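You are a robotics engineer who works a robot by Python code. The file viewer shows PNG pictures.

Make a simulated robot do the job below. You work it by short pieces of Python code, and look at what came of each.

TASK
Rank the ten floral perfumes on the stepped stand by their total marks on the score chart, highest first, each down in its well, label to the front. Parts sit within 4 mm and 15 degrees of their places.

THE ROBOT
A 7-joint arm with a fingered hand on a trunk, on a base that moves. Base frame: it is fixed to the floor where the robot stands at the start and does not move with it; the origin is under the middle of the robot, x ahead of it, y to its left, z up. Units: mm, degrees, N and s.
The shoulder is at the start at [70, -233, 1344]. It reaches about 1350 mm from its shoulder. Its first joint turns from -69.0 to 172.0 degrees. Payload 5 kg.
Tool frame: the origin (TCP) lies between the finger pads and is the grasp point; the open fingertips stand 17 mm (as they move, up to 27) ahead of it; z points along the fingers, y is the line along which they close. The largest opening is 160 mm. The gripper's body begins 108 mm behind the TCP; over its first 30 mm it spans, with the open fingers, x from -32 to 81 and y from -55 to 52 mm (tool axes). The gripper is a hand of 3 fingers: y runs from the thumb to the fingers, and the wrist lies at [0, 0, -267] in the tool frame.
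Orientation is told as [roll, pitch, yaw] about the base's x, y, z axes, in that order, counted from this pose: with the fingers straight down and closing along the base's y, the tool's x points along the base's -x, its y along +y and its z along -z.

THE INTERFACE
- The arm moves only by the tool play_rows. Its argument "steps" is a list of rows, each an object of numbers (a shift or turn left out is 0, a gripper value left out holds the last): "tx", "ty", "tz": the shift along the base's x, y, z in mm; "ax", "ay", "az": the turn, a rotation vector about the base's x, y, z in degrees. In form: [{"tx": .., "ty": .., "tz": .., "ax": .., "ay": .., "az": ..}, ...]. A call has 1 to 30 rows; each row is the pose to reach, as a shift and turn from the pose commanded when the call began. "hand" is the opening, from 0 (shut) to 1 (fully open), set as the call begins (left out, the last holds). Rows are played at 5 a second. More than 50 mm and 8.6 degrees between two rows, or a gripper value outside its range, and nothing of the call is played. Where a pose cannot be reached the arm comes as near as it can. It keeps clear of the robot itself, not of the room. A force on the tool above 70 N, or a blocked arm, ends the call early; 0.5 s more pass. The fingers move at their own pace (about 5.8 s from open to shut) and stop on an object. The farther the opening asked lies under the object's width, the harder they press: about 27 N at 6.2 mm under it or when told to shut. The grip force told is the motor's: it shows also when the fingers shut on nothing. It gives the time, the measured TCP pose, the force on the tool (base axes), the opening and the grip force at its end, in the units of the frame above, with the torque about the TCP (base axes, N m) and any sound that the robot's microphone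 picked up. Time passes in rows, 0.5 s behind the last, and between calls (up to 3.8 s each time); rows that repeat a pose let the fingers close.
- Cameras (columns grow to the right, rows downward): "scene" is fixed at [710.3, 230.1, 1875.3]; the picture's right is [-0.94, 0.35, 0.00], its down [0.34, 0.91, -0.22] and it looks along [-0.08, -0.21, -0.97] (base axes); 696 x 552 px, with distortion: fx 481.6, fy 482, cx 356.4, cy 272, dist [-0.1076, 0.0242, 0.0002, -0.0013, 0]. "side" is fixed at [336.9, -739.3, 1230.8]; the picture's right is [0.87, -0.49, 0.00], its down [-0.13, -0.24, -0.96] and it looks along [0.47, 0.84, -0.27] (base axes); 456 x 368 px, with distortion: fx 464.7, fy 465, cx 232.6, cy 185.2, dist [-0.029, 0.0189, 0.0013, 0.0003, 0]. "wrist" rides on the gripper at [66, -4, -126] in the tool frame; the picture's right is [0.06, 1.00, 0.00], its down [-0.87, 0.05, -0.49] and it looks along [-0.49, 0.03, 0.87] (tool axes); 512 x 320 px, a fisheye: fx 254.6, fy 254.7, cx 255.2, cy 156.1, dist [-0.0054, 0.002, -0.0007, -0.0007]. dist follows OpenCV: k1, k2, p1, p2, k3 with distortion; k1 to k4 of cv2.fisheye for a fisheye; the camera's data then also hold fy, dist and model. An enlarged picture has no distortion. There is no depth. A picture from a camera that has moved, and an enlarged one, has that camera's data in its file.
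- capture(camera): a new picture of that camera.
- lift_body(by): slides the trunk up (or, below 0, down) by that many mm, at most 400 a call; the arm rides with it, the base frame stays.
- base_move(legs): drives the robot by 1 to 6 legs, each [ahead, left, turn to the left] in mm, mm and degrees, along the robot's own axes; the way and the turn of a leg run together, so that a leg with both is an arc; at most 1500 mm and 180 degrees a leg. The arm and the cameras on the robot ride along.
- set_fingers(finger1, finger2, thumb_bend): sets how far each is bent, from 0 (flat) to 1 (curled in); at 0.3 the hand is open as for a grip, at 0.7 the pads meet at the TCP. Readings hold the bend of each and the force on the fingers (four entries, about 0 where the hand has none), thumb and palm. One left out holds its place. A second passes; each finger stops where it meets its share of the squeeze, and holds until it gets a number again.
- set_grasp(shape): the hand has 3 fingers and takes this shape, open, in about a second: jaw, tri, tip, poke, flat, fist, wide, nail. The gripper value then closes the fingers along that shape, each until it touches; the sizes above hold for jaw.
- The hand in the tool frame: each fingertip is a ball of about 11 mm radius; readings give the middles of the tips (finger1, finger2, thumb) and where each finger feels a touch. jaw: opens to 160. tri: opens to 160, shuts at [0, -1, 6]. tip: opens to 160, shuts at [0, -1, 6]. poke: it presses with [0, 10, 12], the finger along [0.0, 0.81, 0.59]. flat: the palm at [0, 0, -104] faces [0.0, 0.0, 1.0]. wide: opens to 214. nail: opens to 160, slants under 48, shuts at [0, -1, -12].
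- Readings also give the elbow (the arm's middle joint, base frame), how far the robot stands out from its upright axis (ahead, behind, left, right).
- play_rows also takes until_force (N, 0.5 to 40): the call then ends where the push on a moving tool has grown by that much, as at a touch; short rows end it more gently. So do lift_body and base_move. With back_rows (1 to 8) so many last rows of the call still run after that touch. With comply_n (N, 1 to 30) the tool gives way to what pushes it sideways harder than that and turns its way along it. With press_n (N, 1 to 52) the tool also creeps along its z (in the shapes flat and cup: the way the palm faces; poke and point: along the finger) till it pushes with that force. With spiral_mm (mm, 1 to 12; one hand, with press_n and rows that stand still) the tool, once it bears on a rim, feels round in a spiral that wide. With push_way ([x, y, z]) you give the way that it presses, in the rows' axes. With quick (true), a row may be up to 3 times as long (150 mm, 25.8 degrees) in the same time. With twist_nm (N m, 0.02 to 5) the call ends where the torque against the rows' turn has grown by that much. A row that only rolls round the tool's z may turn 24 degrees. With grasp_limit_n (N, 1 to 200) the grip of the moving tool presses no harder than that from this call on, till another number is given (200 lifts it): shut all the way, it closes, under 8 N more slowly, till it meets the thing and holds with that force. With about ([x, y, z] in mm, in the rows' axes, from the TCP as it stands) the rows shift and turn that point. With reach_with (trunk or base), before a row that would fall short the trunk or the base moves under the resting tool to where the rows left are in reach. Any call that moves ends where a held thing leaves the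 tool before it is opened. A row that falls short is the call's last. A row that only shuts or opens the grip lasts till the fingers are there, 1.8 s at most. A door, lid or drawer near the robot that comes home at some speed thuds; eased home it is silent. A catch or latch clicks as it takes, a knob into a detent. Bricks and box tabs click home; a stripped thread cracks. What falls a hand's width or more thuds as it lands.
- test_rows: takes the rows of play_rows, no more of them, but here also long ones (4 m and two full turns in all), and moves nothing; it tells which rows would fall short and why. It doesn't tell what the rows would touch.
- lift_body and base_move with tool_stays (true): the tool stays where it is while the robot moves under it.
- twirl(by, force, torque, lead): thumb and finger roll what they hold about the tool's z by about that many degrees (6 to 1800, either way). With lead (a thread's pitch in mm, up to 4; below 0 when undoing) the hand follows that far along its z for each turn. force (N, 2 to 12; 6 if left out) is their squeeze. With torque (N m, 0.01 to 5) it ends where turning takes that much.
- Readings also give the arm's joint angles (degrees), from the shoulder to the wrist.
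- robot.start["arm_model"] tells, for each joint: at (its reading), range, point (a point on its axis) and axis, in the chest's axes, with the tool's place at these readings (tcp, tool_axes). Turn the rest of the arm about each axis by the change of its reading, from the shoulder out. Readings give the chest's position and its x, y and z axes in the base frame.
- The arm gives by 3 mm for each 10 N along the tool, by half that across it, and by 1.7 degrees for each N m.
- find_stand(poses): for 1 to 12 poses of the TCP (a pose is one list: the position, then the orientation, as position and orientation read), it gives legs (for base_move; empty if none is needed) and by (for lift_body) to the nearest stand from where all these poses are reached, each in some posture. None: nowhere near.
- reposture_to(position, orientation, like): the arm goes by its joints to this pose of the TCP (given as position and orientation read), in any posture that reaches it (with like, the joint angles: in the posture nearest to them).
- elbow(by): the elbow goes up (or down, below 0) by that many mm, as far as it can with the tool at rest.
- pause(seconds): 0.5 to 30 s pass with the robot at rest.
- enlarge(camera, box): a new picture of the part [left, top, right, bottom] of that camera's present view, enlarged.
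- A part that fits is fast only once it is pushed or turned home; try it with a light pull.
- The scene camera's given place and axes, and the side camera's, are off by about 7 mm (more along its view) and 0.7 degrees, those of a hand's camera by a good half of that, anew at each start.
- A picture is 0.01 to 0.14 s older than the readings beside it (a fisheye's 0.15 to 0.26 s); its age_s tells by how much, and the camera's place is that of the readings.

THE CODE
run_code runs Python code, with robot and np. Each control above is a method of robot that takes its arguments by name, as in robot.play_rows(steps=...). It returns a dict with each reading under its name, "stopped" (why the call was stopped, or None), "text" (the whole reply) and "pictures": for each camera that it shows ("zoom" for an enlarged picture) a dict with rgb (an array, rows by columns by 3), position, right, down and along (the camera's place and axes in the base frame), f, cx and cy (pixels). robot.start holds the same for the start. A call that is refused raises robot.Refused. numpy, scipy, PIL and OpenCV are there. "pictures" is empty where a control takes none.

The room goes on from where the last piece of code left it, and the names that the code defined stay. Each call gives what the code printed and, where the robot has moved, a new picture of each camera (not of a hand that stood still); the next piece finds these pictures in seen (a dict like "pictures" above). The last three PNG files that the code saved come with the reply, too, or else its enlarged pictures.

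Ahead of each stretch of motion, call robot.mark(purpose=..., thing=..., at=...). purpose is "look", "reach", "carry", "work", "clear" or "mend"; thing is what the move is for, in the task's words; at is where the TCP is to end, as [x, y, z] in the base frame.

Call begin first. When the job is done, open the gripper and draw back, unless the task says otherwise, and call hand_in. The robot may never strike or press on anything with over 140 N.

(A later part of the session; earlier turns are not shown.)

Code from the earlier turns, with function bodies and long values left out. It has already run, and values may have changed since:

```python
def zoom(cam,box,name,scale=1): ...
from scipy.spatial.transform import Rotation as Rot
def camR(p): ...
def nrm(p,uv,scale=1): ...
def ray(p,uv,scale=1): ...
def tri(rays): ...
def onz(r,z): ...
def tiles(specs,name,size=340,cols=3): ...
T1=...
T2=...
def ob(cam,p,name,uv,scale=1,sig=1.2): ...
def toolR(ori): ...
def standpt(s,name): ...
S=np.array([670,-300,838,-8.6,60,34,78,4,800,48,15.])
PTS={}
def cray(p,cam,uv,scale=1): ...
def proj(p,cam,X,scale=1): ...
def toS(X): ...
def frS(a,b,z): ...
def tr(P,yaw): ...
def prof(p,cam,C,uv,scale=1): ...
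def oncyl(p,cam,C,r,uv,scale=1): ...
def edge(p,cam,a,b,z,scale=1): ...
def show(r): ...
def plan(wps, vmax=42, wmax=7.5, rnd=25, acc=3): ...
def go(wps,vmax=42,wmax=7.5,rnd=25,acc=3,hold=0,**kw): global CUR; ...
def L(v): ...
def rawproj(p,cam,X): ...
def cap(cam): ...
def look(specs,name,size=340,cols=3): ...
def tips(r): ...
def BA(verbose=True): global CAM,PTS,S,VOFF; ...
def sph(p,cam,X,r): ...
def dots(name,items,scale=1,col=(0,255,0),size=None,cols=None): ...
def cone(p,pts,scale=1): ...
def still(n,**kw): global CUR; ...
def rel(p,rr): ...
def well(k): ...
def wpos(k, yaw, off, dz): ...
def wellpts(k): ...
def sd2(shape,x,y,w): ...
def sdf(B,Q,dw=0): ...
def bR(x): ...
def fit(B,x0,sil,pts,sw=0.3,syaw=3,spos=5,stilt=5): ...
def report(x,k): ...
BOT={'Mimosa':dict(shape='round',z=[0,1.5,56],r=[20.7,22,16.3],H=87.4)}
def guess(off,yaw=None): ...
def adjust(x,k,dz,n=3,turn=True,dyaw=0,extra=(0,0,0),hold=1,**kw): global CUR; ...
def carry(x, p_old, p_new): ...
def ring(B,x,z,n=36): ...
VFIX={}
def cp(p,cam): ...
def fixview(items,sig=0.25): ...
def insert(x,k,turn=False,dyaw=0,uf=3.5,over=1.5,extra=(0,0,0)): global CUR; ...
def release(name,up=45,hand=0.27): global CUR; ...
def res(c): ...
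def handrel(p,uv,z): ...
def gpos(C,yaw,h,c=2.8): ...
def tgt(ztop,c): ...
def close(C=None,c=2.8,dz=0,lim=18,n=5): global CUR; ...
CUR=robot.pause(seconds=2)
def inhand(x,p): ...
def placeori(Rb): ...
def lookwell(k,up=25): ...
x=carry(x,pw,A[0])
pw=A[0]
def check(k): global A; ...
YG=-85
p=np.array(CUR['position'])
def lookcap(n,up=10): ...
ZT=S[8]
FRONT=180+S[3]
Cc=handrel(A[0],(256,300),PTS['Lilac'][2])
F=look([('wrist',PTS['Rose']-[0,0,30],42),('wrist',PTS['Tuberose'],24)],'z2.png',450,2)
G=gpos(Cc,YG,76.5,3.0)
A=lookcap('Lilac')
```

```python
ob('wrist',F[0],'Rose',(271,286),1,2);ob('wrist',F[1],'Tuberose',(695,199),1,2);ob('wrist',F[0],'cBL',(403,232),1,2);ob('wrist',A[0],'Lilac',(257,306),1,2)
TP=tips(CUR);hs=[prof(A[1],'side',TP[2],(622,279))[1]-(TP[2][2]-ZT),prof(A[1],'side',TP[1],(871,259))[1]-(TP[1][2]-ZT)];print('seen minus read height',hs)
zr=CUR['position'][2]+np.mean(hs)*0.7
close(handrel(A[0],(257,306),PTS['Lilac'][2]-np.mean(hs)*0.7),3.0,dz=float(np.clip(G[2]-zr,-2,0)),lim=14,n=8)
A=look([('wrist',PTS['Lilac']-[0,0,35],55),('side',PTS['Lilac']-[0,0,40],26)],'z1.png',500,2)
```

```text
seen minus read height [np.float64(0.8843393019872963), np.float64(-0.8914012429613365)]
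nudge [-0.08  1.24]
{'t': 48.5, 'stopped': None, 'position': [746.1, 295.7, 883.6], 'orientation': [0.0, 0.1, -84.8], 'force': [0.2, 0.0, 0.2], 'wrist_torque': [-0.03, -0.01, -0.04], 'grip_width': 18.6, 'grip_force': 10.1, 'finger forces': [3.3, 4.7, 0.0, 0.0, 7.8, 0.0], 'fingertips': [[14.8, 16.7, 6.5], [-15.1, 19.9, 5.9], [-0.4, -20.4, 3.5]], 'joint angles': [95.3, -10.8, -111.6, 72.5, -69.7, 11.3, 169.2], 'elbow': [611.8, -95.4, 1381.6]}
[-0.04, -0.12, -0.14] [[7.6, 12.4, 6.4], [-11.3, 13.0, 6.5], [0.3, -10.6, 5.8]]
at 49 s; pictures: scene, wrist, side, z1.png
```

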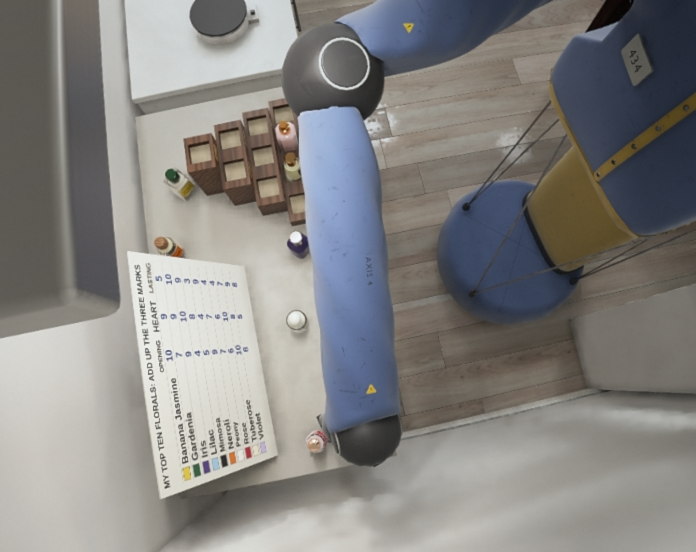

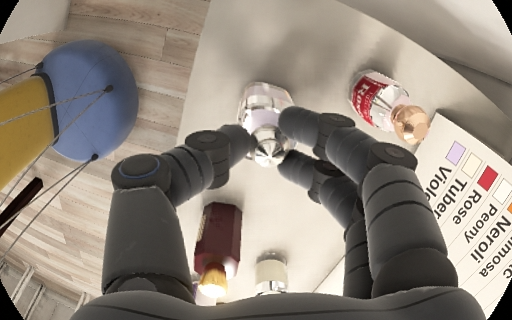

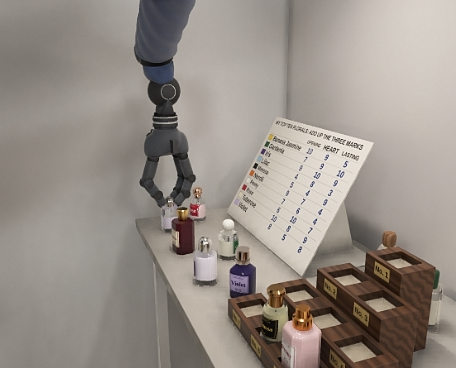

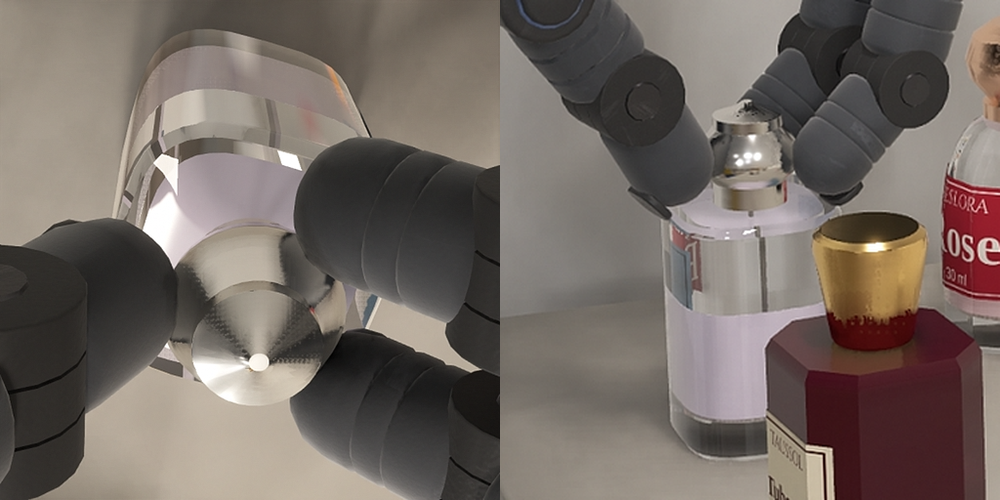

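```python
OFF=np.array([0,3,83.]);Y=YG+175.6
robot.mark(purpose='carry',thing='Lilac perfume',at=L(wpos(10,Y,OFF,-S[10])))
def liftoff(h=8):
    global CUR
    CUR=robot.play_rows(steps=[dict(tz=h*f) for f in (0.05,0.2,0.45,0.75,1,1)]);show(CUR);print(CUR.get('mean force'),CUR.get('touch'))
liftoff()
A=look([('wrist',PTS['Lilac']-[0,0,28],55),('side',PTS['Lilac']-[0,0,35],26)],'z1.png',500,2)
```

```text
{'t': 50.2, 'stopped': None, 'position': [744.4, 294.9, 889.7], 'orientation': [0.0, 0.1, -84.8], 'force': [-0.3, -1.1, -2.3], 'wrist_torque': [0.02, 0.0, 0.04], 'grip_width': 17.5, 'grip_force': 14.8, 'finger forces': [4.5, 6.6, 0.0, 0.1, 10.0, 0.1], 'fingertips': [[15.6, 15.6, 6.0], [-15.1, 19.9, 5.9], [-0.4, -20.4, 3.5]], 'joint angles': [96.2, -10.8, -111.8, 73.0, -69.4, 12.0, 169.6], 'elbow': [613.9, -93.4, 1391.1]}
None [[8.8, 11.5, 6.0], [-11.0, 13.1, 5.7], [-0.2, -10.2, 5.1]]
at 50 s; pictures: scene, wrist, side, z1.png
```

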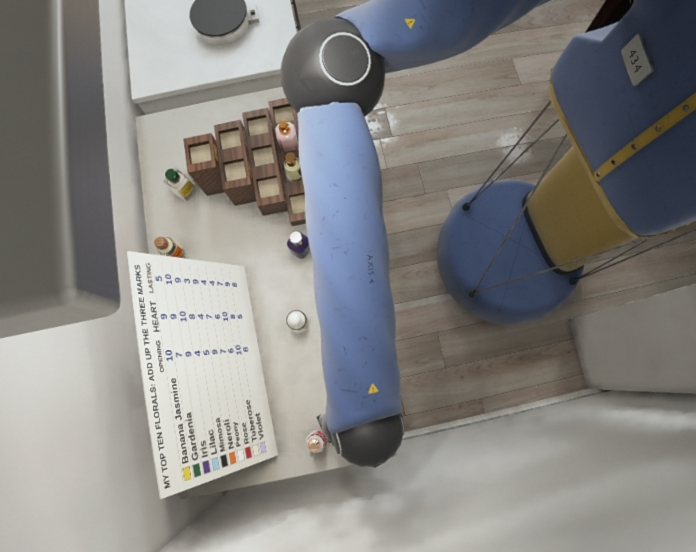

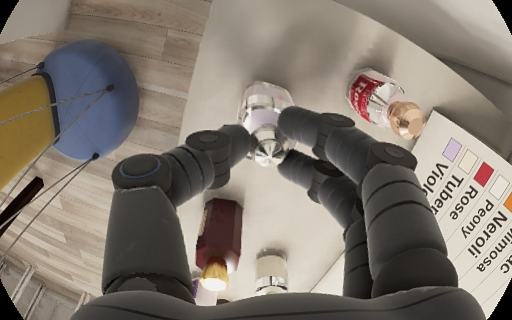

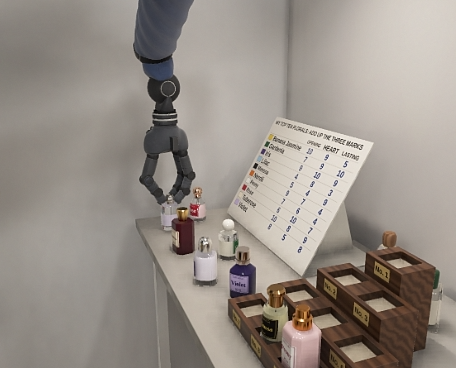

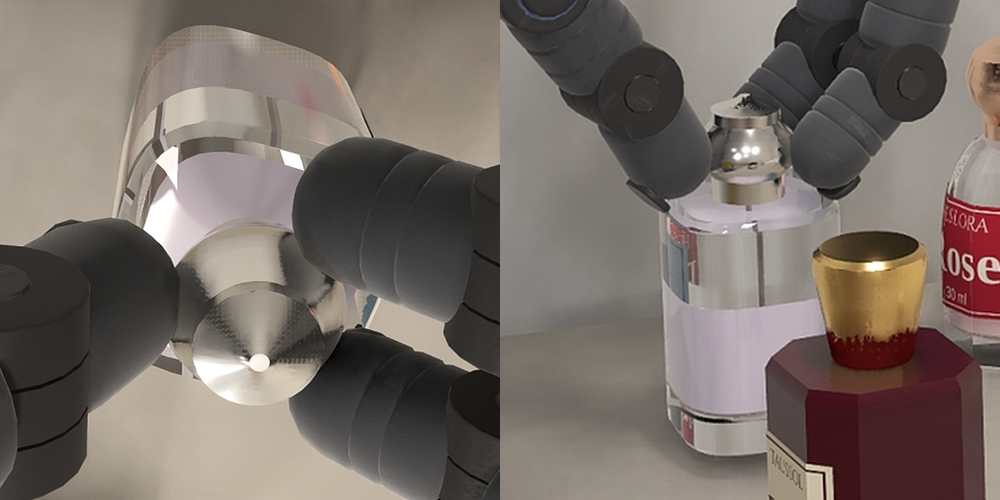

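```python
BOT['Lilac']=dict(shape=('sup',4),z=[0,1.5,60,63],r=[21,22,22,20],H=91.2)
x=fit(BOT['Lilac'],guess([0,3,83],355.5),[(A[0],[(160,42),(200,25),(260,33),(315,55),(343,80),(368,130),(143,80),(116,195)]),(A[1],[(660,230),(668,415),(690,451),(725,457),(842,215)])],[(A[0],(0,0,91.2),(259,363)),(A[1],(0,0,91.2),(743,94))])
OFF,Rb=inhand(x,A[0]);O=placeori(Rb);print(OFF,O)
assert abs(O[0])<6 and abs(O[1])<6 and abs(O[2]-91)<6 and abs(OFF[2]-83)<4
H=wpos(10,O,OFF,12);p=np.array(CUR['position'])
r=go([(p+[-8,0,135],YG+14),([H[0],H[1]+8,1028],O-[0,0,6]),([H[0],H[1],H[2]+45],O),(H,O)],vmax=40,wmax=8.2,rnd=14,acc=3.5,hold=2)
print(r.get('mean force'),r.get('touch'))
A=lookwell(10,50);dots('z1.png',[(a,a['cam'],wellpts(10)) for a in A])
```

```text
pose [748.03 293.96 807.24   0.34  -0.13 353.1   -0.35] sd [0.2  0.26 0.19 0.23 0.2  0.86 0.15]
res mm [-0.21 -0.03  0.89  0.03 -0.59 -0.25 -0.49 -0.25  0.    0.3   0.93  0.18  0.19] [-0.15 -0.29  0.13  0.24  0.05  0.45]
[-1.17  1.96 81.55] [ 0.03 -0.2  93.29]
30 rows
{'t': 57.0, 'stopped': None, 'position': [664.9, -404.9, 924.0], 'orientation': [0.2, -0.4, 92.8], 'force': [-0.4, 0.2, -1.0], 'wrist_torque': [-0.03, 0.0, -0.01], 'grip_width': 17.8, 'grip_force': 14.2, 'finger forces': [5.1, 7.9, 0.1, 0.1, 10.8, 0.0], 'fingertips': [[15.6, 15.6, 6.0], [-14.7, 19.5, 5.6], [0.0, -19.4, 3.8]], 'joint angles': [111.3, 57.0, -126.7, 113.9, -68.6, 3.1, -39.1], 'elbow': [386.8, -686.3, 1444.5]}
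[0.06, 0.25, -1.81] [[7.2, 11.9, 6.3], [-11.6, 13.2, 6.8], [0.0, -9.6, 5.7]]
at 57 s; pictures: scene, wrist, side, z1.png
```

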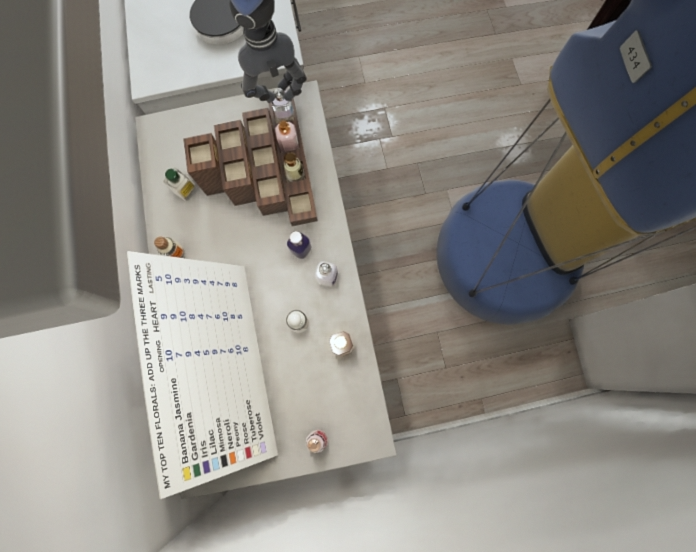

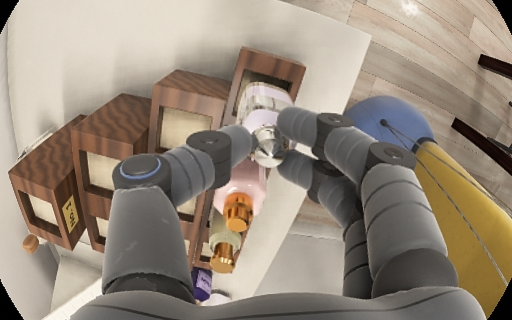

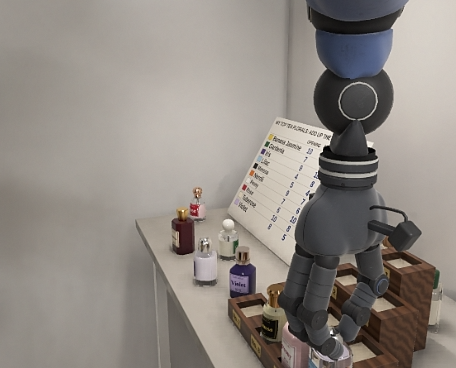

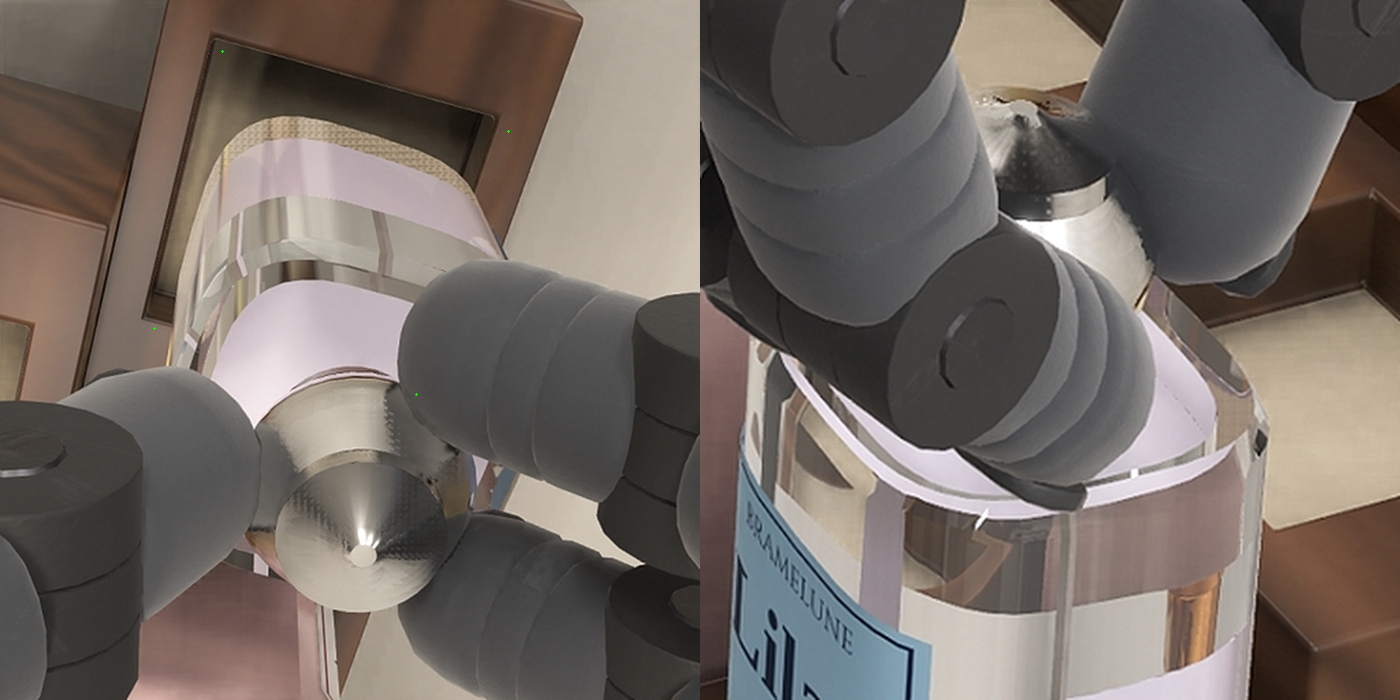

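```python
its=[(A[0],'w10BR',(211,37)),(A[0],'w10FR',(498,117)),(A[0],'w10BL',(145,317)),(A[0],'4FR',(582,17)),(A[0],'3FR',(107,224))]
for p_,n_,uv in its: ob('wrist',p_,n_,uv,1,2)
fixview(its)
x=fit(BOT['Lilac'],guess(OFF),[(A[0],[(228,142),(255,121),(288,116),(360,130),(425,154),(463,180),(500,250),(202,200),(174,320)]),(A[1],[(1270,430),(1252,690),(749,350)])],[(A[0],(0,0,91.2),(363,554)),(A[1],(0,0,91.2),(1024,107))])
report(x,10)
assert np.linalg.norm((x[:3]-well(10))[:2])<8
def mouth(k,up=10,dz=4):
    global A,pw
    pw=A[0];adjust(x,k,dz,turn=np.hypot(x[3],x[4])>1,dyaw=(FRONT-x[5]) if abs(FRONT-x[5])>0.7 else 0,until_force=4)
    A=lookwell(k,up);report(carry(x,pw,A[0]),k)
    dots('z1.png',[(a,a['cam'],wellpts(k)) for a in A])
mouth(10,40)
```

```text
view fix [ 1.4   1.55  0.74 -0.13  0.06  0.13]
pose [ 662.06 -401.76  842.36   -0.26   -0.15  168.94   -0.44] sd [0.18 0.25 0.28 0.25 0.17 0.86 0.14]
res mm [ 0.   -0.07  0.    0.5   0.15 -0.33 -0.21  0.1  -0.03 -0.05 -0.52  0.14] [-0.74 -0.12  0.04  0.32 -0.17  0.15]
base rel. well (a,b,z): [-2.69  4.   10.14] tilt [-0.26 -0.15] yaw err -2.2023388146784555
{'t': 58.0, 'stopped': None, 'position': [669.9, -410.1, 921.4], 'orientation': [0.4, -0.4, 95.5], 'force': [0.1, -1.0, -1.3], 'wrist_torque': [0.01, -0.01, 0.03], 'grip_width': 17.2, 'grip_force': 14.6, 'finger forces': [4.8, 8.4, 0.0, 0.0, 10.8, 0.0], 'fingertips': [[15.6, 15.6, 6.0], [-14.7, 19.5, 5.6], [0.0, -19.4, 3.8]], 'joint angles': [111.0, 57.0, -126.9, 112.9, -68.3, 3.3, -42.7], 'elbow': [388.3, -687.7, 1442.0]}
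base rel. well (a,b,z): [ 2.06 -1.06  4.34] tilt [-0.24 -0.02] yaw err 0.47050398032524754
at 58 s; pictures: scene, wrist, side, z1.png
```

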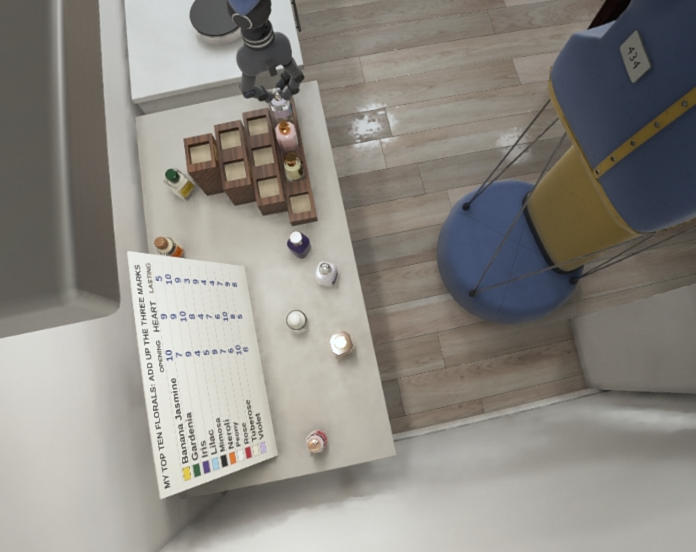

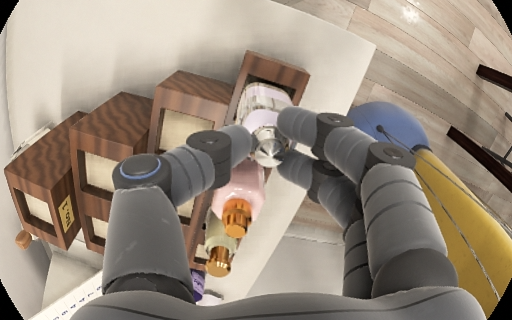

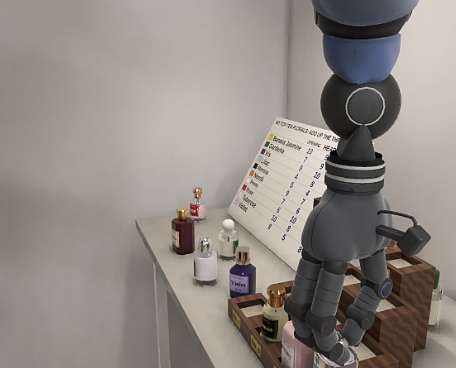

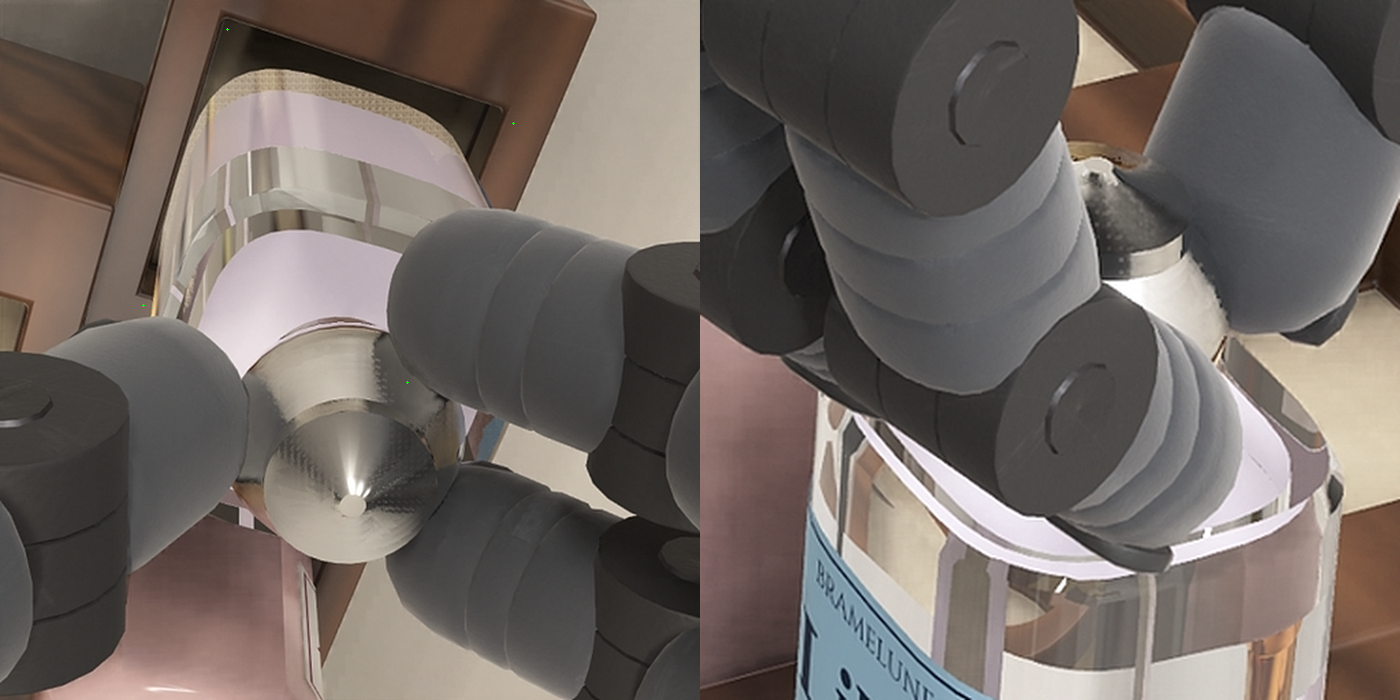

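```python
def fixw(d):
    its=[(A[0],n,uv) for n,uv in d.items()]
    for p_,n_,uv in its: ob('wrist',p_,n_,uv,1,2)
    fixview(its)
fixw({'w10BR':(223,13),'w10FR':(506,108),'w10BL':(138,293),'4FR':(597,12),'3FR':(112,208)})
x=carry(x,pw,A[0]);report(x,10);pw=A[0]
print('tip in side view',proj(A[1],'side',x[:3]+bR(x)@[0,0,91.2]),'seen (1097,164)')
assert np.linalg.norm((x[:3]-well(10))[:2])<3
insert(x,10,over=2.5,uf=4);check(10)
```

```text
view fix [ 0.84  1.5   0.39 -0.18  0.03  0.1 ]
base rel. well (a,b,z): [0.4 0.7 5. ] tilt [-0.08  0.08] yaw err 0.40179858668651036
tip in side view [[1086.09  169.77]] seen (1097,164)
{'t': 60.1, 'stopped': "stopped in row 7: the force on the tool changed by as much as was asked; the commanded pose now lies on the row's line, as far along as the tool got", 'position': [667.9, -411.4, 903.4], 'orientation': [0.4, -0.4, 95.5], 'force': [0.5, 0.9, -1.2], 'wrist_torque': [-0.05, 0.0, 0.0], 'grip_width': 17.4, 'grip_force': 14.2, 'finger forces': [5.0, 8.9, 0.0, 0.0, 11.3, 0.0], 'fingertips': [[15.6, 15.6, 6.0], [-14.7, 19.5, 5.6], [0.0, -19.4, 3.8]], 'joint angles': [109.3, 57.0, -126.9, 112.4, -67.2, 2.2, -43.0], 'elbow': [390.1, -687.1, 1433.8]}
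base rel. well (a,b,z): [  1.    -2.42 -11.94] tilt [-0.13 -0.1 ] yaw err 0.492082778711989
at 60 s; pictures: scene, wrist, side, z1.png
```

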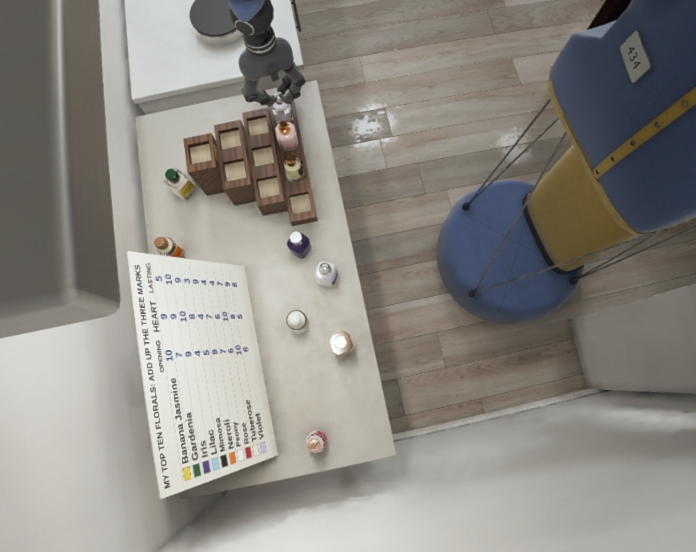

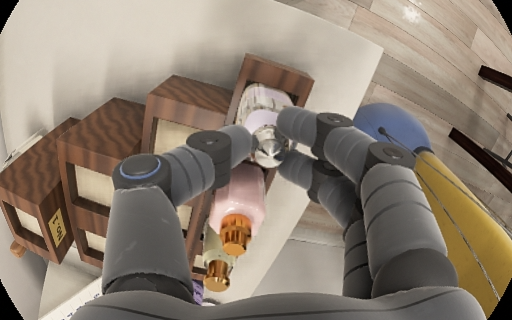

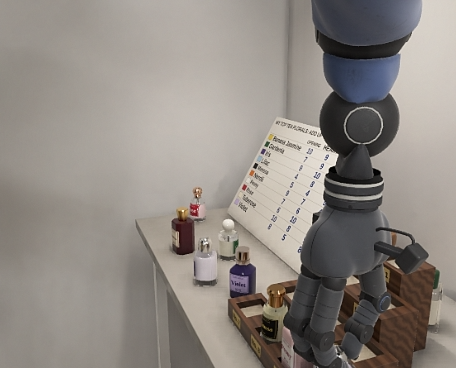

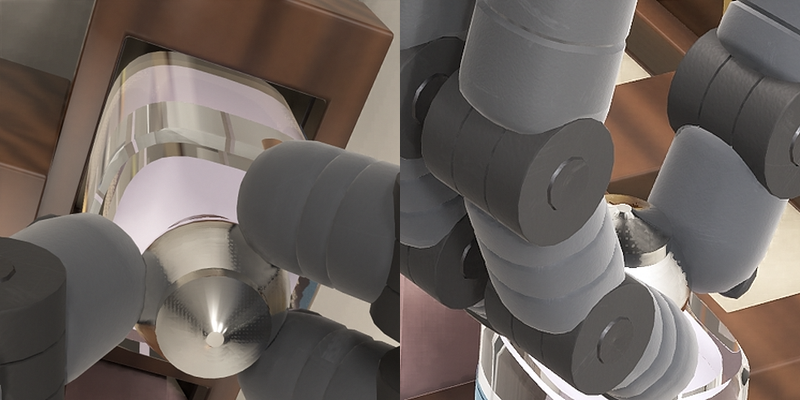

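```python
VFIX.clear();BA();ZT=S[8];FRONT=180+S[3]
for n in ['Neroli','cTR','cBR','tBR']: print(n,toS(PTS[n]))
K=tiles([('scene',(185,520),32),('scene',(135,110),25)],'z1.png',450,2)
```

```text
CAM [[  1.02   2.32   8.31  -0.74  -0.39  -0.18]
 [  1.92  -1.19 -10.78  -0.24   0.19   0.22]
 [ -6.56   0.45 -10.72   0.01   0.17   0.  ]] sd [0.33 0.35 0.42 0.1  0.08 0.08]
S [ 683.12 -292.23  831.55   -8.7    61.77   35.02   77.7     3.23  799.9    46.44   12.65]
sd [0.37 0.38 0.48 0.07 0.1  0.12 0.13 0.3  0.62 0.11 0.46]
GardeniaC [794.06  76.15 875.11]
IrisC [699.89  -0.54 880.76]
Lilac [748.53 293.88 891.04]
Mimosa [807.17 -13.98 887.38]
Neroli [1011.01 -175.61  900.22]
Peony [851.53 188.56 896.78]
Rose [840.23 326.63 891.54]
Tuberose [722.07 156.43 900.32]
Violet [735.11 -83.85 893.  ]
[[ 0.28 -0.03 -0.17  0.05  0.01 -0.01]
 [ 0.33  0.28  0.09 -0.03  0.03  0.03]
 [-0.02  0.22  0.01 -0.04 -0.03  0.02]
 [-0.15  0.42  0.01 -0.06 -0.02  0.  ]
 [-0.27  0.15 -0.2  -0.03 -0.02  0.08]
 [ 0.1   0.13 -0.   -0.02  0.02  0.  ]
 [-0.96  0.38  0.47 -0.1   0.04 -0.12]
 [ 0.53 -0.13  0.12  0.01  0.06  0.02]
 [ 0.44  0.11 -0.02 -0.02  0.06  0.  ]]
rms 0.6824819106966578 [('scene', '1FL', array([ 1.31, -3.31])), ('scene', '2FL', array([ 3.2, -0.4])), ('wrist', 'f20', array([ 0.54, -2.51]))]
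Neroli [306.47 164.89 900.22]
cTR [ 303.07  231.19 1064.72]
cBR [153.28 230.32 806.34]
tBR [ 370.08 -212.57  799.9 ]
at 60 s; pictures: z1.png
```

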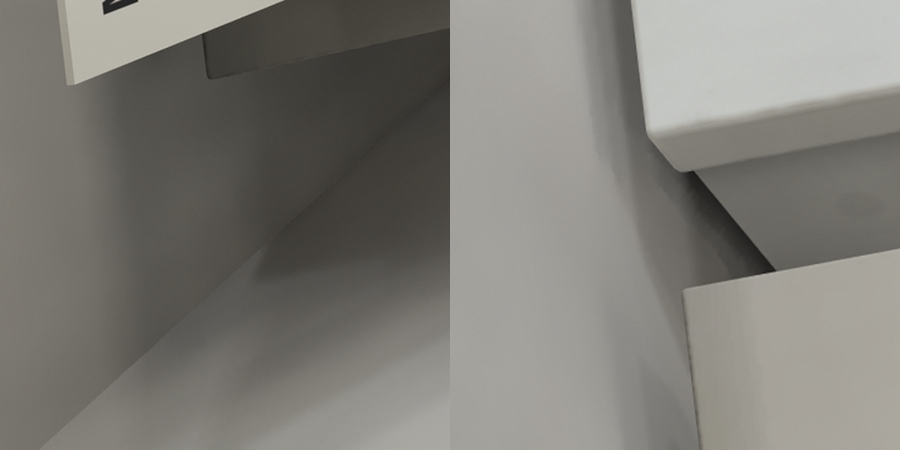

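```python
def flat(r):
    o,d=r;d=np.r_[d[:2],0];return np.r_[o[:2],0],d/np.linalg.norm(d)
for u in [(45,447),(265,247)]: print('corner',toS(tri([flat(cray(K[0],'scene',u)),flat(cray(T1[3],'side',(250,430)))])[0]))
def box(x,y,z,n=5): return np.array([[a,b,c] for a in np.linspace(*x,n) for b in np.linspace(*y,n) for c in np.linspace(*z,n)])
th=np.linspace(0,2*np.pi,16,endpoint=False)
def cylx(x,y,z,r): return np.array([[a,y+r*np.cos(t),z+r*np.sin(t)] for a in np.linspace(*x,4) for t in th])
def cylz(z,r): return np.array([[r*np.cos(t),r*np.sin(t),c] for c in np.linspace(*z,6) for t in th])
def handpts(op=40):
    e=(op-42)/2
    return np.vstack([cylx((-25,25),32+e,6,12),cylx((-28,28),50+.85*e,-15,12),cylx((-28,28),64+.6*e,-52,13),cylx((-12,12),-33-e,5,14),cylx((-16,16),-49-.85*e,-15,13),cylx((-17,17),-66-.6*e,-50,15),cylx((-26,26),48,-85,12),cylx((-14,14),-50,-85,14),cylz((-160,-104),35)+[0,24,0],cylz((-160,-104),35)-[0,24,0],box((-52,-35),(-9,9),(-152,-112)),cylz((-225,-165),33),cylz((-400,-225),50),box((55,95),(-28,5),(-158,-112))])
def sdbox(P,lo,hi):
    q=np.maximum(np.array(lo)-P,P-np.array(hi));return np.linalg.norm(np.maximum(q,0),axis=1)+np.minimum(q.max(1),0)
WALL=384
POS={n:np.r_[PTS[k][:2],ZT] for n,k in [('Neroli','Neroli'),('Violet','Violet'),('Iris','IrisC'),('Gardenia','GardeniaC'),('Tuberose','Tuberose'),('Rose','Rose')]}
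PTS['Banana']=onz(cray(T2[2],'scene',(177,660)),ZT+96);POS['Banana']=np.r_[PTS['Banana'][:2],ZT]
for n,k in [('Mimosa',8),('Peony',9),('Lilac',10)]: POS[n]=well(k)-[0,0,S[10]]
def clearance(P,held=None,skip=(),op=40):
    out={}
    Q=np.vstack([np.linspace(a,b,4,endpoint=False) for a,b in zip(P[:-1],P[1:])]+[P[-1:]])
    c,s=np.cos(np.radians(S[3])),np.sin(np.radians(S[3]));Rs=np.array([[c,-s,0],[s,c,0],[0,0,1]])
    cb,ct=toS(PTS['cBR']),toS(PTS['cTR']);u=(ct-cb)*[1,0,1];Lc=np.linalg.norm(u);u/=Lc;nb=np.array([u[2],0,-u[0]])
    sets=[('hand',handpts(op))]
    if held is not None: sets.append(('bottle',held[0]+cylz((0,65),held[2] if len(held)>2 else 23)@held[1].T))
    for q in Q:
        for tag,Hp in sets:
            W=(q[:3]+Hp@toolR(q[3:]).T-[S[0],S[1],0])@Rs
            d={'wall':(WALL-W[:,0]).min(),'lwall':(755-W[:,1]).min(),'chart':sdbox(np.c_[(W-cb)@u,W[:,1],(W-cb)@nb],[0,230,0],[Lc,653,8]).min()}
            d['stand']=min(sdbox(W,[(4-n)*S[4]-S[4]/2,-(n*S[6]+S[7])/2,ZT],[(4-n)*S[4]+S[4]/2,(n*S[6]+S[7])/2,S[2]+(4-n)*S[5]]).min() for n in (1,2,3,4))
            for n,X in POS.items():
                if n in skip: continue
                V=W-toS(X);r_=np.hypot(V[:,0],V[:,1]);rb=30 if n=='Banana' else 24
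                d[n]=min(np.hypot(np.maximum(r_-rb,0),np.maximum(V[:,2]-70,0)).min(),np.hypot(np.maximum(r_-13,0),np.maximum(V[:,2]-100,0)).min())
            for k,v in d.items(): out[tag,k]=min(out.get((tag,k),1e9),v)
    print({'%s-%s'%k:round(float(v)) for k,v in out.items() if v<40});return min(out.values())
def tilted(yaw,t): return Rot.from_euler('ZY',[yaw,-t],degrees=True).as_euler('xyz',degrees=True)
def gpos2(C,O,h,c=2.8): return np.array([C[0],C[1],S[8]+h])-toolR(O)@np.array([-0.2,c,5.5])
for yaw in (20,28,36,44):
    for t in (0,8,14):
        O=tilted(yaw,t);G=gpos2(PTS['Neroli'],O,86);back=toolR([0,0,yaw])[:,0]
        print(yaw,t,end=' ');clearance(np.array([np.r_[G+back*40+[0,0,50],O],np.r_[G,O]]),skip=['Neroli'])
```

```text
corner [394.23 775.94   0.  ]
corner [393.99 775.48   0.  ]
20 0 {'hand-wall': 23, 'hand-chart': 4}
20 8 {'hand-wall': 30, 'hand-chart': 6}
20 14 {'hand-wall': 34, 'hand-chart': 6}
28 0 {'hand-wall': 14, 'hand-chart': 7}
28 8 {'hand-wall': 21, 'hand-chart': 7}
28 14 {'hand-wall': 25, 'hand-chart': 10}
36 0 {'hand-wall': 7, 'hand-chart': 8}
36 8 {'hand-wall': 13, 'hand-chart': 10}
36 14 {'hand-wall': 17, 'hand-chart': 11}
44 0 {'hand-wall': 1, 'hand-chart': 9}
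44 8 {'hand-wall': 6, 'hand-chart': 13}
44 14 {'hand-wall': 10, 'hand-chart': 14}
at 60 s; pictures: none, as the robot has not moved
```

```python
WALL=392
ON=tilted(42,12);G=gpos2(PTS['Neroli'],ON,86);back=toolR([0,0,42])[:,0]
release('Lilac',up=50,hand=0.25)
robot.mark(purpose='reach',thing='Neroli perfume',at=L(G))
wps=[(frS(45,-70,1000),[0,-1,86]),(frS(225,100,995),ON+[0,0,3]),(G+back*40+[0,0,32],ON)]
assert clearance(plan(wps,vmax=32,acc=4)[1],skip=['Neroli'])>8
r=go(wps,vmax=32,acc=4,hold=2)
A=look([('wrist',PTS['Neroli']-[0,0,30],52),('side',PTS['Neroli']+[0,0,70],65),('scene',PTS['Neroli']+[0,0,70],60)],'z1.png',460,3);dots('z1.png',[(a,a['cam'],PTS['Neroli']) for a in A])
```

```text
{'t': 63.0, 'stopped': None, 'position': [668.5, -410.9, 953.0], 'orientation': [0.3, -0.3, 95.5], 'force': [0.2, -0.5, -0.5], 'wrist_torque': [-0.03, 0.0, 0.0], 'grip_width': 40.5, 'grip_force': 0.0, 'finger forces': [0.1, 0.0, 0.0, 0.0, 0.1, 0.1], 'fingertips': [[14.8, 30.6, 5.9], [-14.7, 30.1, 6.1], [0.1, -31.7, 5.0]], 'joint angles': [112.8, 57.9, -124.9, 113.7, -71.4, 5.0, -42.6], 'elbow': [377.2, -693.7, 1450.2]}
{'hand-chart': 40, 'hand-stand': 38, 'hand-Lilac': 23}
19 rows
{'t': 66.9, 'stopped': None, 'position': [981.9, -205.1, 924.6], 'orientation': [0.1, -11.7, 41.8], 'force': [-0.2, -0.4, -0.2], 'wrist_torque': [0.03, 0.0, -0.03], 'grip_width': 40.5, 'grip_force': 0.1, 'finger forces': [0.0, 0.1, 0.1, 0.1, 0.0, 0.0], 'fingertips': [[14.8, 30.6, 5.9], [-14.7, 30.1, 6.1], [0.1, -31.7, 5.0]], 'joint angles': [97.5, 29.2, -113.4, 73.4, -60.8, 10.8, 5.1], 'elbow': [573.1, -474.5, 1397.0]}
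at 67 s; pictures: scene, wrist, side, z1.png
```

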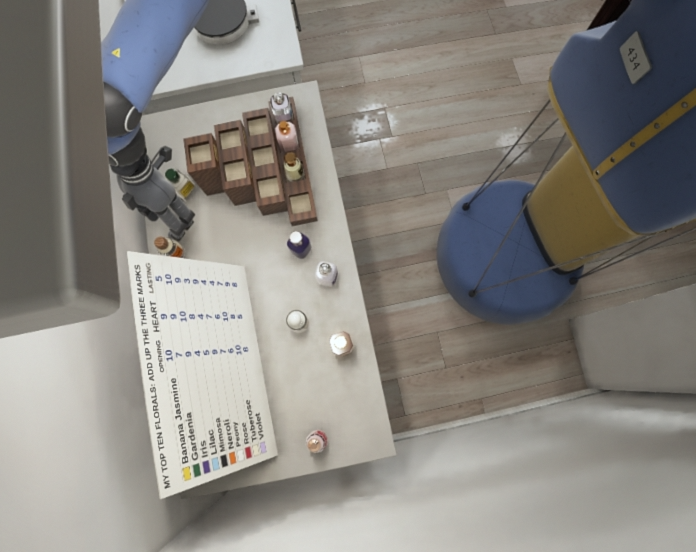

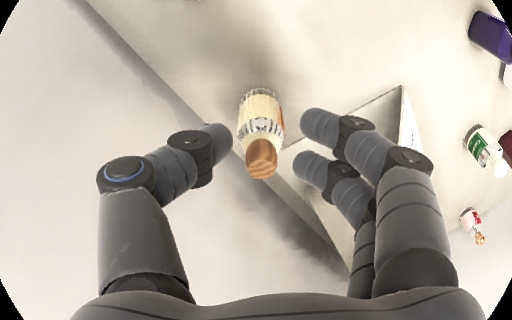

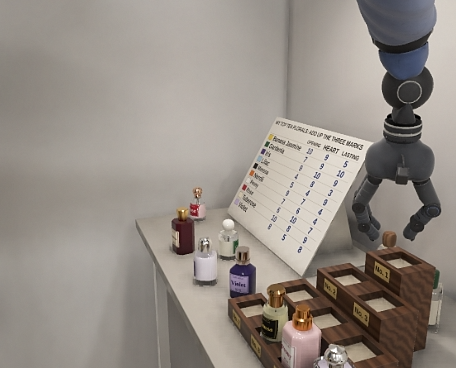

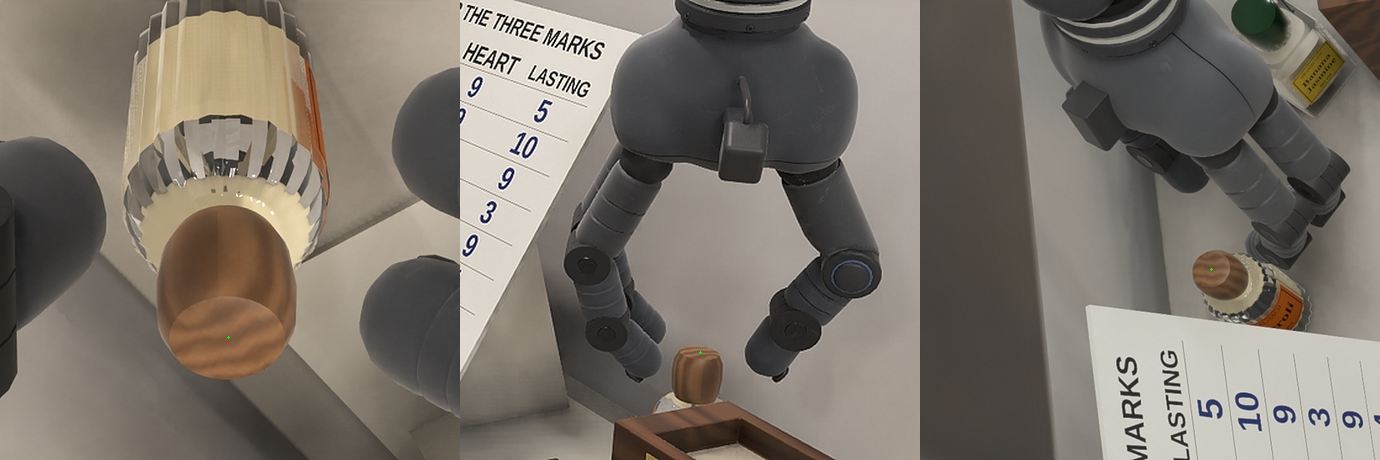

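```python
ob('wrist',A[0],'Neroli',(227,338),1,2)
Cc=handrel(A[0],(227,338),PTS['Neroli'][2]);print(Cc,PTS['Neroli'])
FG=look([('wrist',PTS['GardeniaC']-[0,0,30],28)],'z2.png',500,1)
G=gpos2((Cc+PTS['Neroli'])/2,ON,86)
r=go([(G+back*12+[0,0,6],ON),(G,ON)],vmax=10,acc=2,hold=1,until_force=5)
A=look([('wrist',PTS['Neroli']-[0,0,20],52),('side',PTS['Neroli'],28),('scene',PTS['Neroli']+[0,0,50],50)],'z1.png',460,3)
```

```text
[1013.01 -175.48  900.22] [1011.01 -175.61  900.22]
8 rows
{'t': 69.7, 'stopped': None, 'position': [1013.4, -179.0, 891.2], 'orientation': [0.1, -12.4, 41.9], 'force': [0.3, 0.4, 0.6], 'wrist_torque': [0.02, -0.03, -0.02], 'grip_width': 40.5, 'grip_force': 0.0, 'finger forces': [0.1, 0.0, 0.0, 0.0, 0.0, 0.0], 'fingertips': [[14.8, 30.6, 5.9], [-14.7, 30.1, 6.1], [0.1, -31.7, 5.0]], 'joint angles': [94.4, 24.6, -113.5, 65.8, -58.9, 11.7, 3.2], 'elbow': [592.7, -435.5, 1372.0]}
at 70 s; pictures: scene, wrist, side, z2.png, z1.png
```

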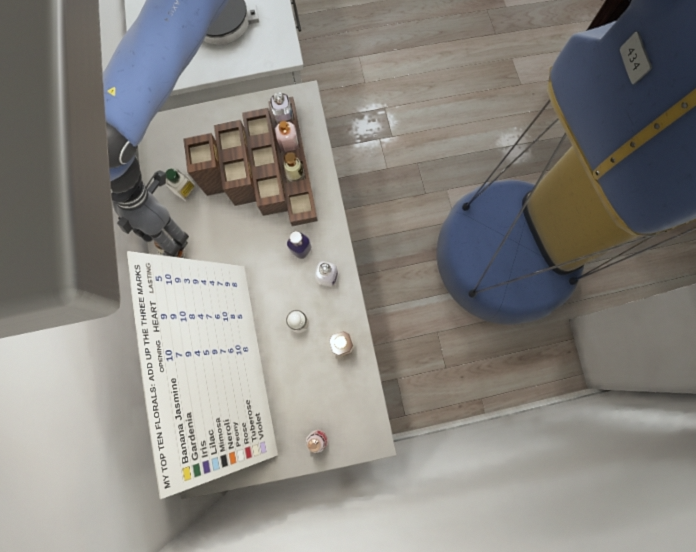

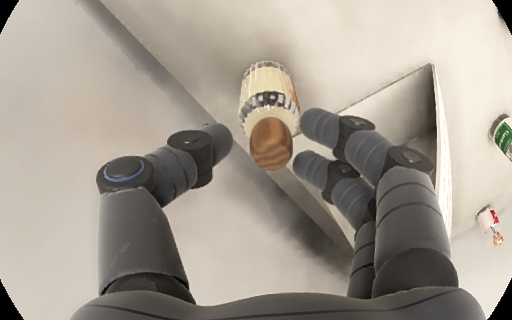

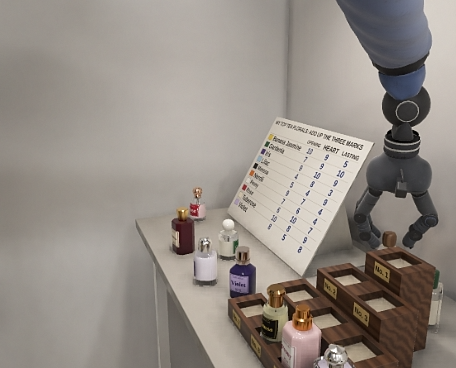

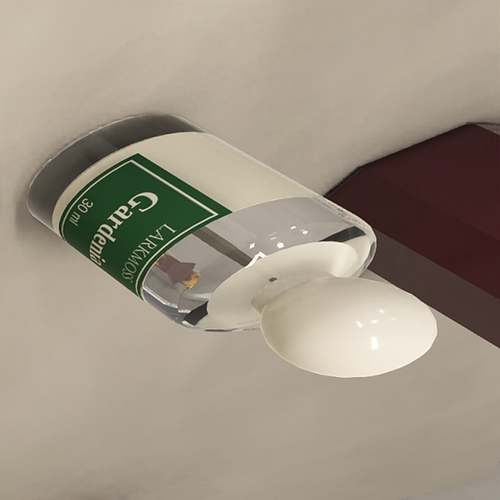

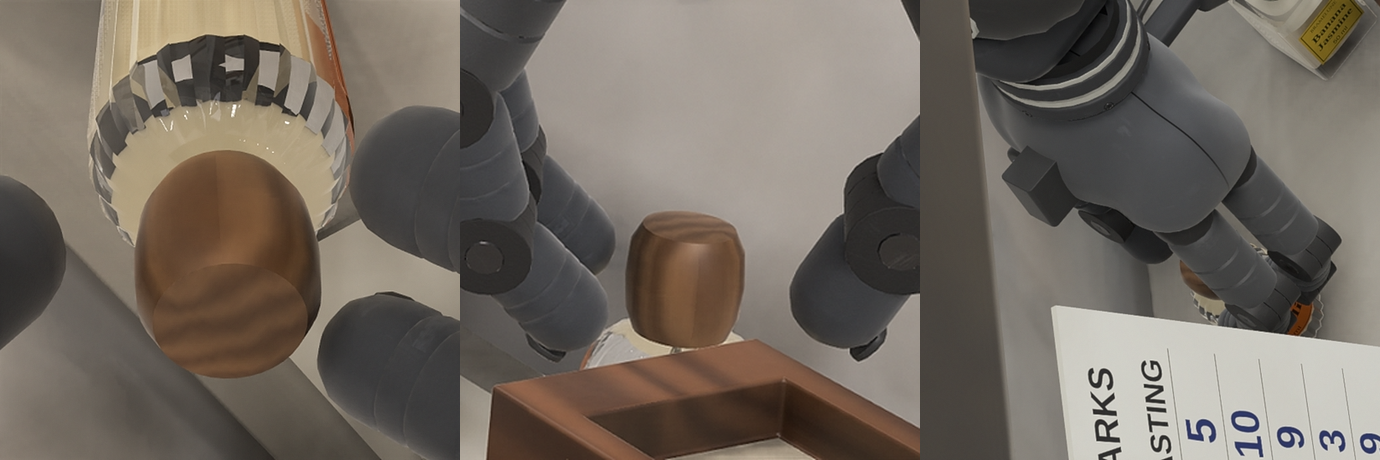

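```python
print('Gardenia label',oncyl(FG[0],'wrist',PTS['GardeniaC'],22.2,(138,153)),oncyl(FG[0],'wrist',PTS['GardeniaC'],22.2,(233,212)),oncyl(FG[0],'wrist',PTS['GardeniaC'],22.2,(79,212)),oncyl(FG[0],'wrist',PTS['GardeniaC'],22.2,(143,248)))
def close(C=None,c=2.8,dz=0,lim=16,n=6):
    global CUR
    row={}
    if C is not None:
        d=gpos2(C,CUR['orientation'],0,c)-np.array(CUR['position']);print('nudge',d[:2]);assert np.linalg.norm(d[:2])<5
        if np.linalg.norm(d[:2])>0.8: row=dict(tx=d[0]*0.8,ty=d[1]*0.8)
    if dz: row['tz']=dz
    CUR=robot.play_rows(steps=[row]*n,hand=0,grasp_limit_n=lim);show(CUR);print(CUR.get('mean force'),CUR.get('touch'))
ob('wrist',A[0],'Neroli',(230,320),1,2)
close(handrel(A[0],(230,320),PTS['Neroli'][2]),n=7)
assert 14<CUR['grip_width']<23 and min(np.array(CUR['finger forces'])[[0,1,4]])>1.5
robot.mark(purpose='carry',thing='Neroli perfume',at=L(well(7)+[0,0,79]))
liftoff()
A=look([('wrist',PTS['Neroli']-[0,0,35],66),('side',PTS['Neroli'],28)],'z1.png',600,2)
```

```text
Gardenia label (268.5, 16.7, np.True_) (268.5, 46.6, np.True_) (324.9, 20.7, np.True_) (318.7, 41.6, np.True_)
nudge [-1.7  -0.47]
{'t': 71.2, 'stopped': None, 'position': [1012.2, -179.7, 890.6], 'orientation': [0.1, -12.4, 41.9], 'force': [0.2, -0.1, -0.8], 'wrist_torque': [0.01, 0.01, 0.01], 'grip_width': 18.1, 'grip_force': 10.5, 'finger forces': [2.8, 5.6, 0.0, 0.1, 7.8, 0.0], 'fingertips': [[14.6, 16.7, 6.2], [-15.1, 17.2, 5.8], [0.0, -20.4, 4.0]], 'joint angles': [94.4, 24.9, -113.4, 66.3, -58.9, 11.5, 3.3], 'elbow': [592.4, -438.6, 1371.0]}
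[-0.25, 0.16, 0.23] [[7.9, 12.3, 5.2], [-9.6, 12.3, 6.4], [-0.4, -10.8, 3.2]]
{'t': 72.8, 'stopped': None, 'position': [1011.1, -179.5, 897.6], 'orientation': [0.1, -12.4, 41.9], 'force': [-0.2, 0.5, -1.4], 'wrist_torque': [-0.02, -0.03, -0.01], 'grip_width': 17.0, 'grip_force': 16.1, 'finger forces': [6.2, 8.7, 0.0, 0.0, 13.2, 0.0], 'fingertips': [[15.1, 15.5, 4.4], [-15.1, 17.2, 5.8], [0.3, -19.8, 3.9]], 'joint angles': [94.8, 25.1, -113.2, 66.7, -59.4, 11.5, 3.5], 'elbow': [594.2, -440.2, 1375.4]}
None [[8.1, 11.2, 4.5], [-10.1, 12.2, 5.8], [-0.9, -9.9, 2.7]]
at 73 s; pictures: scene, wrist, side, z1.png
```

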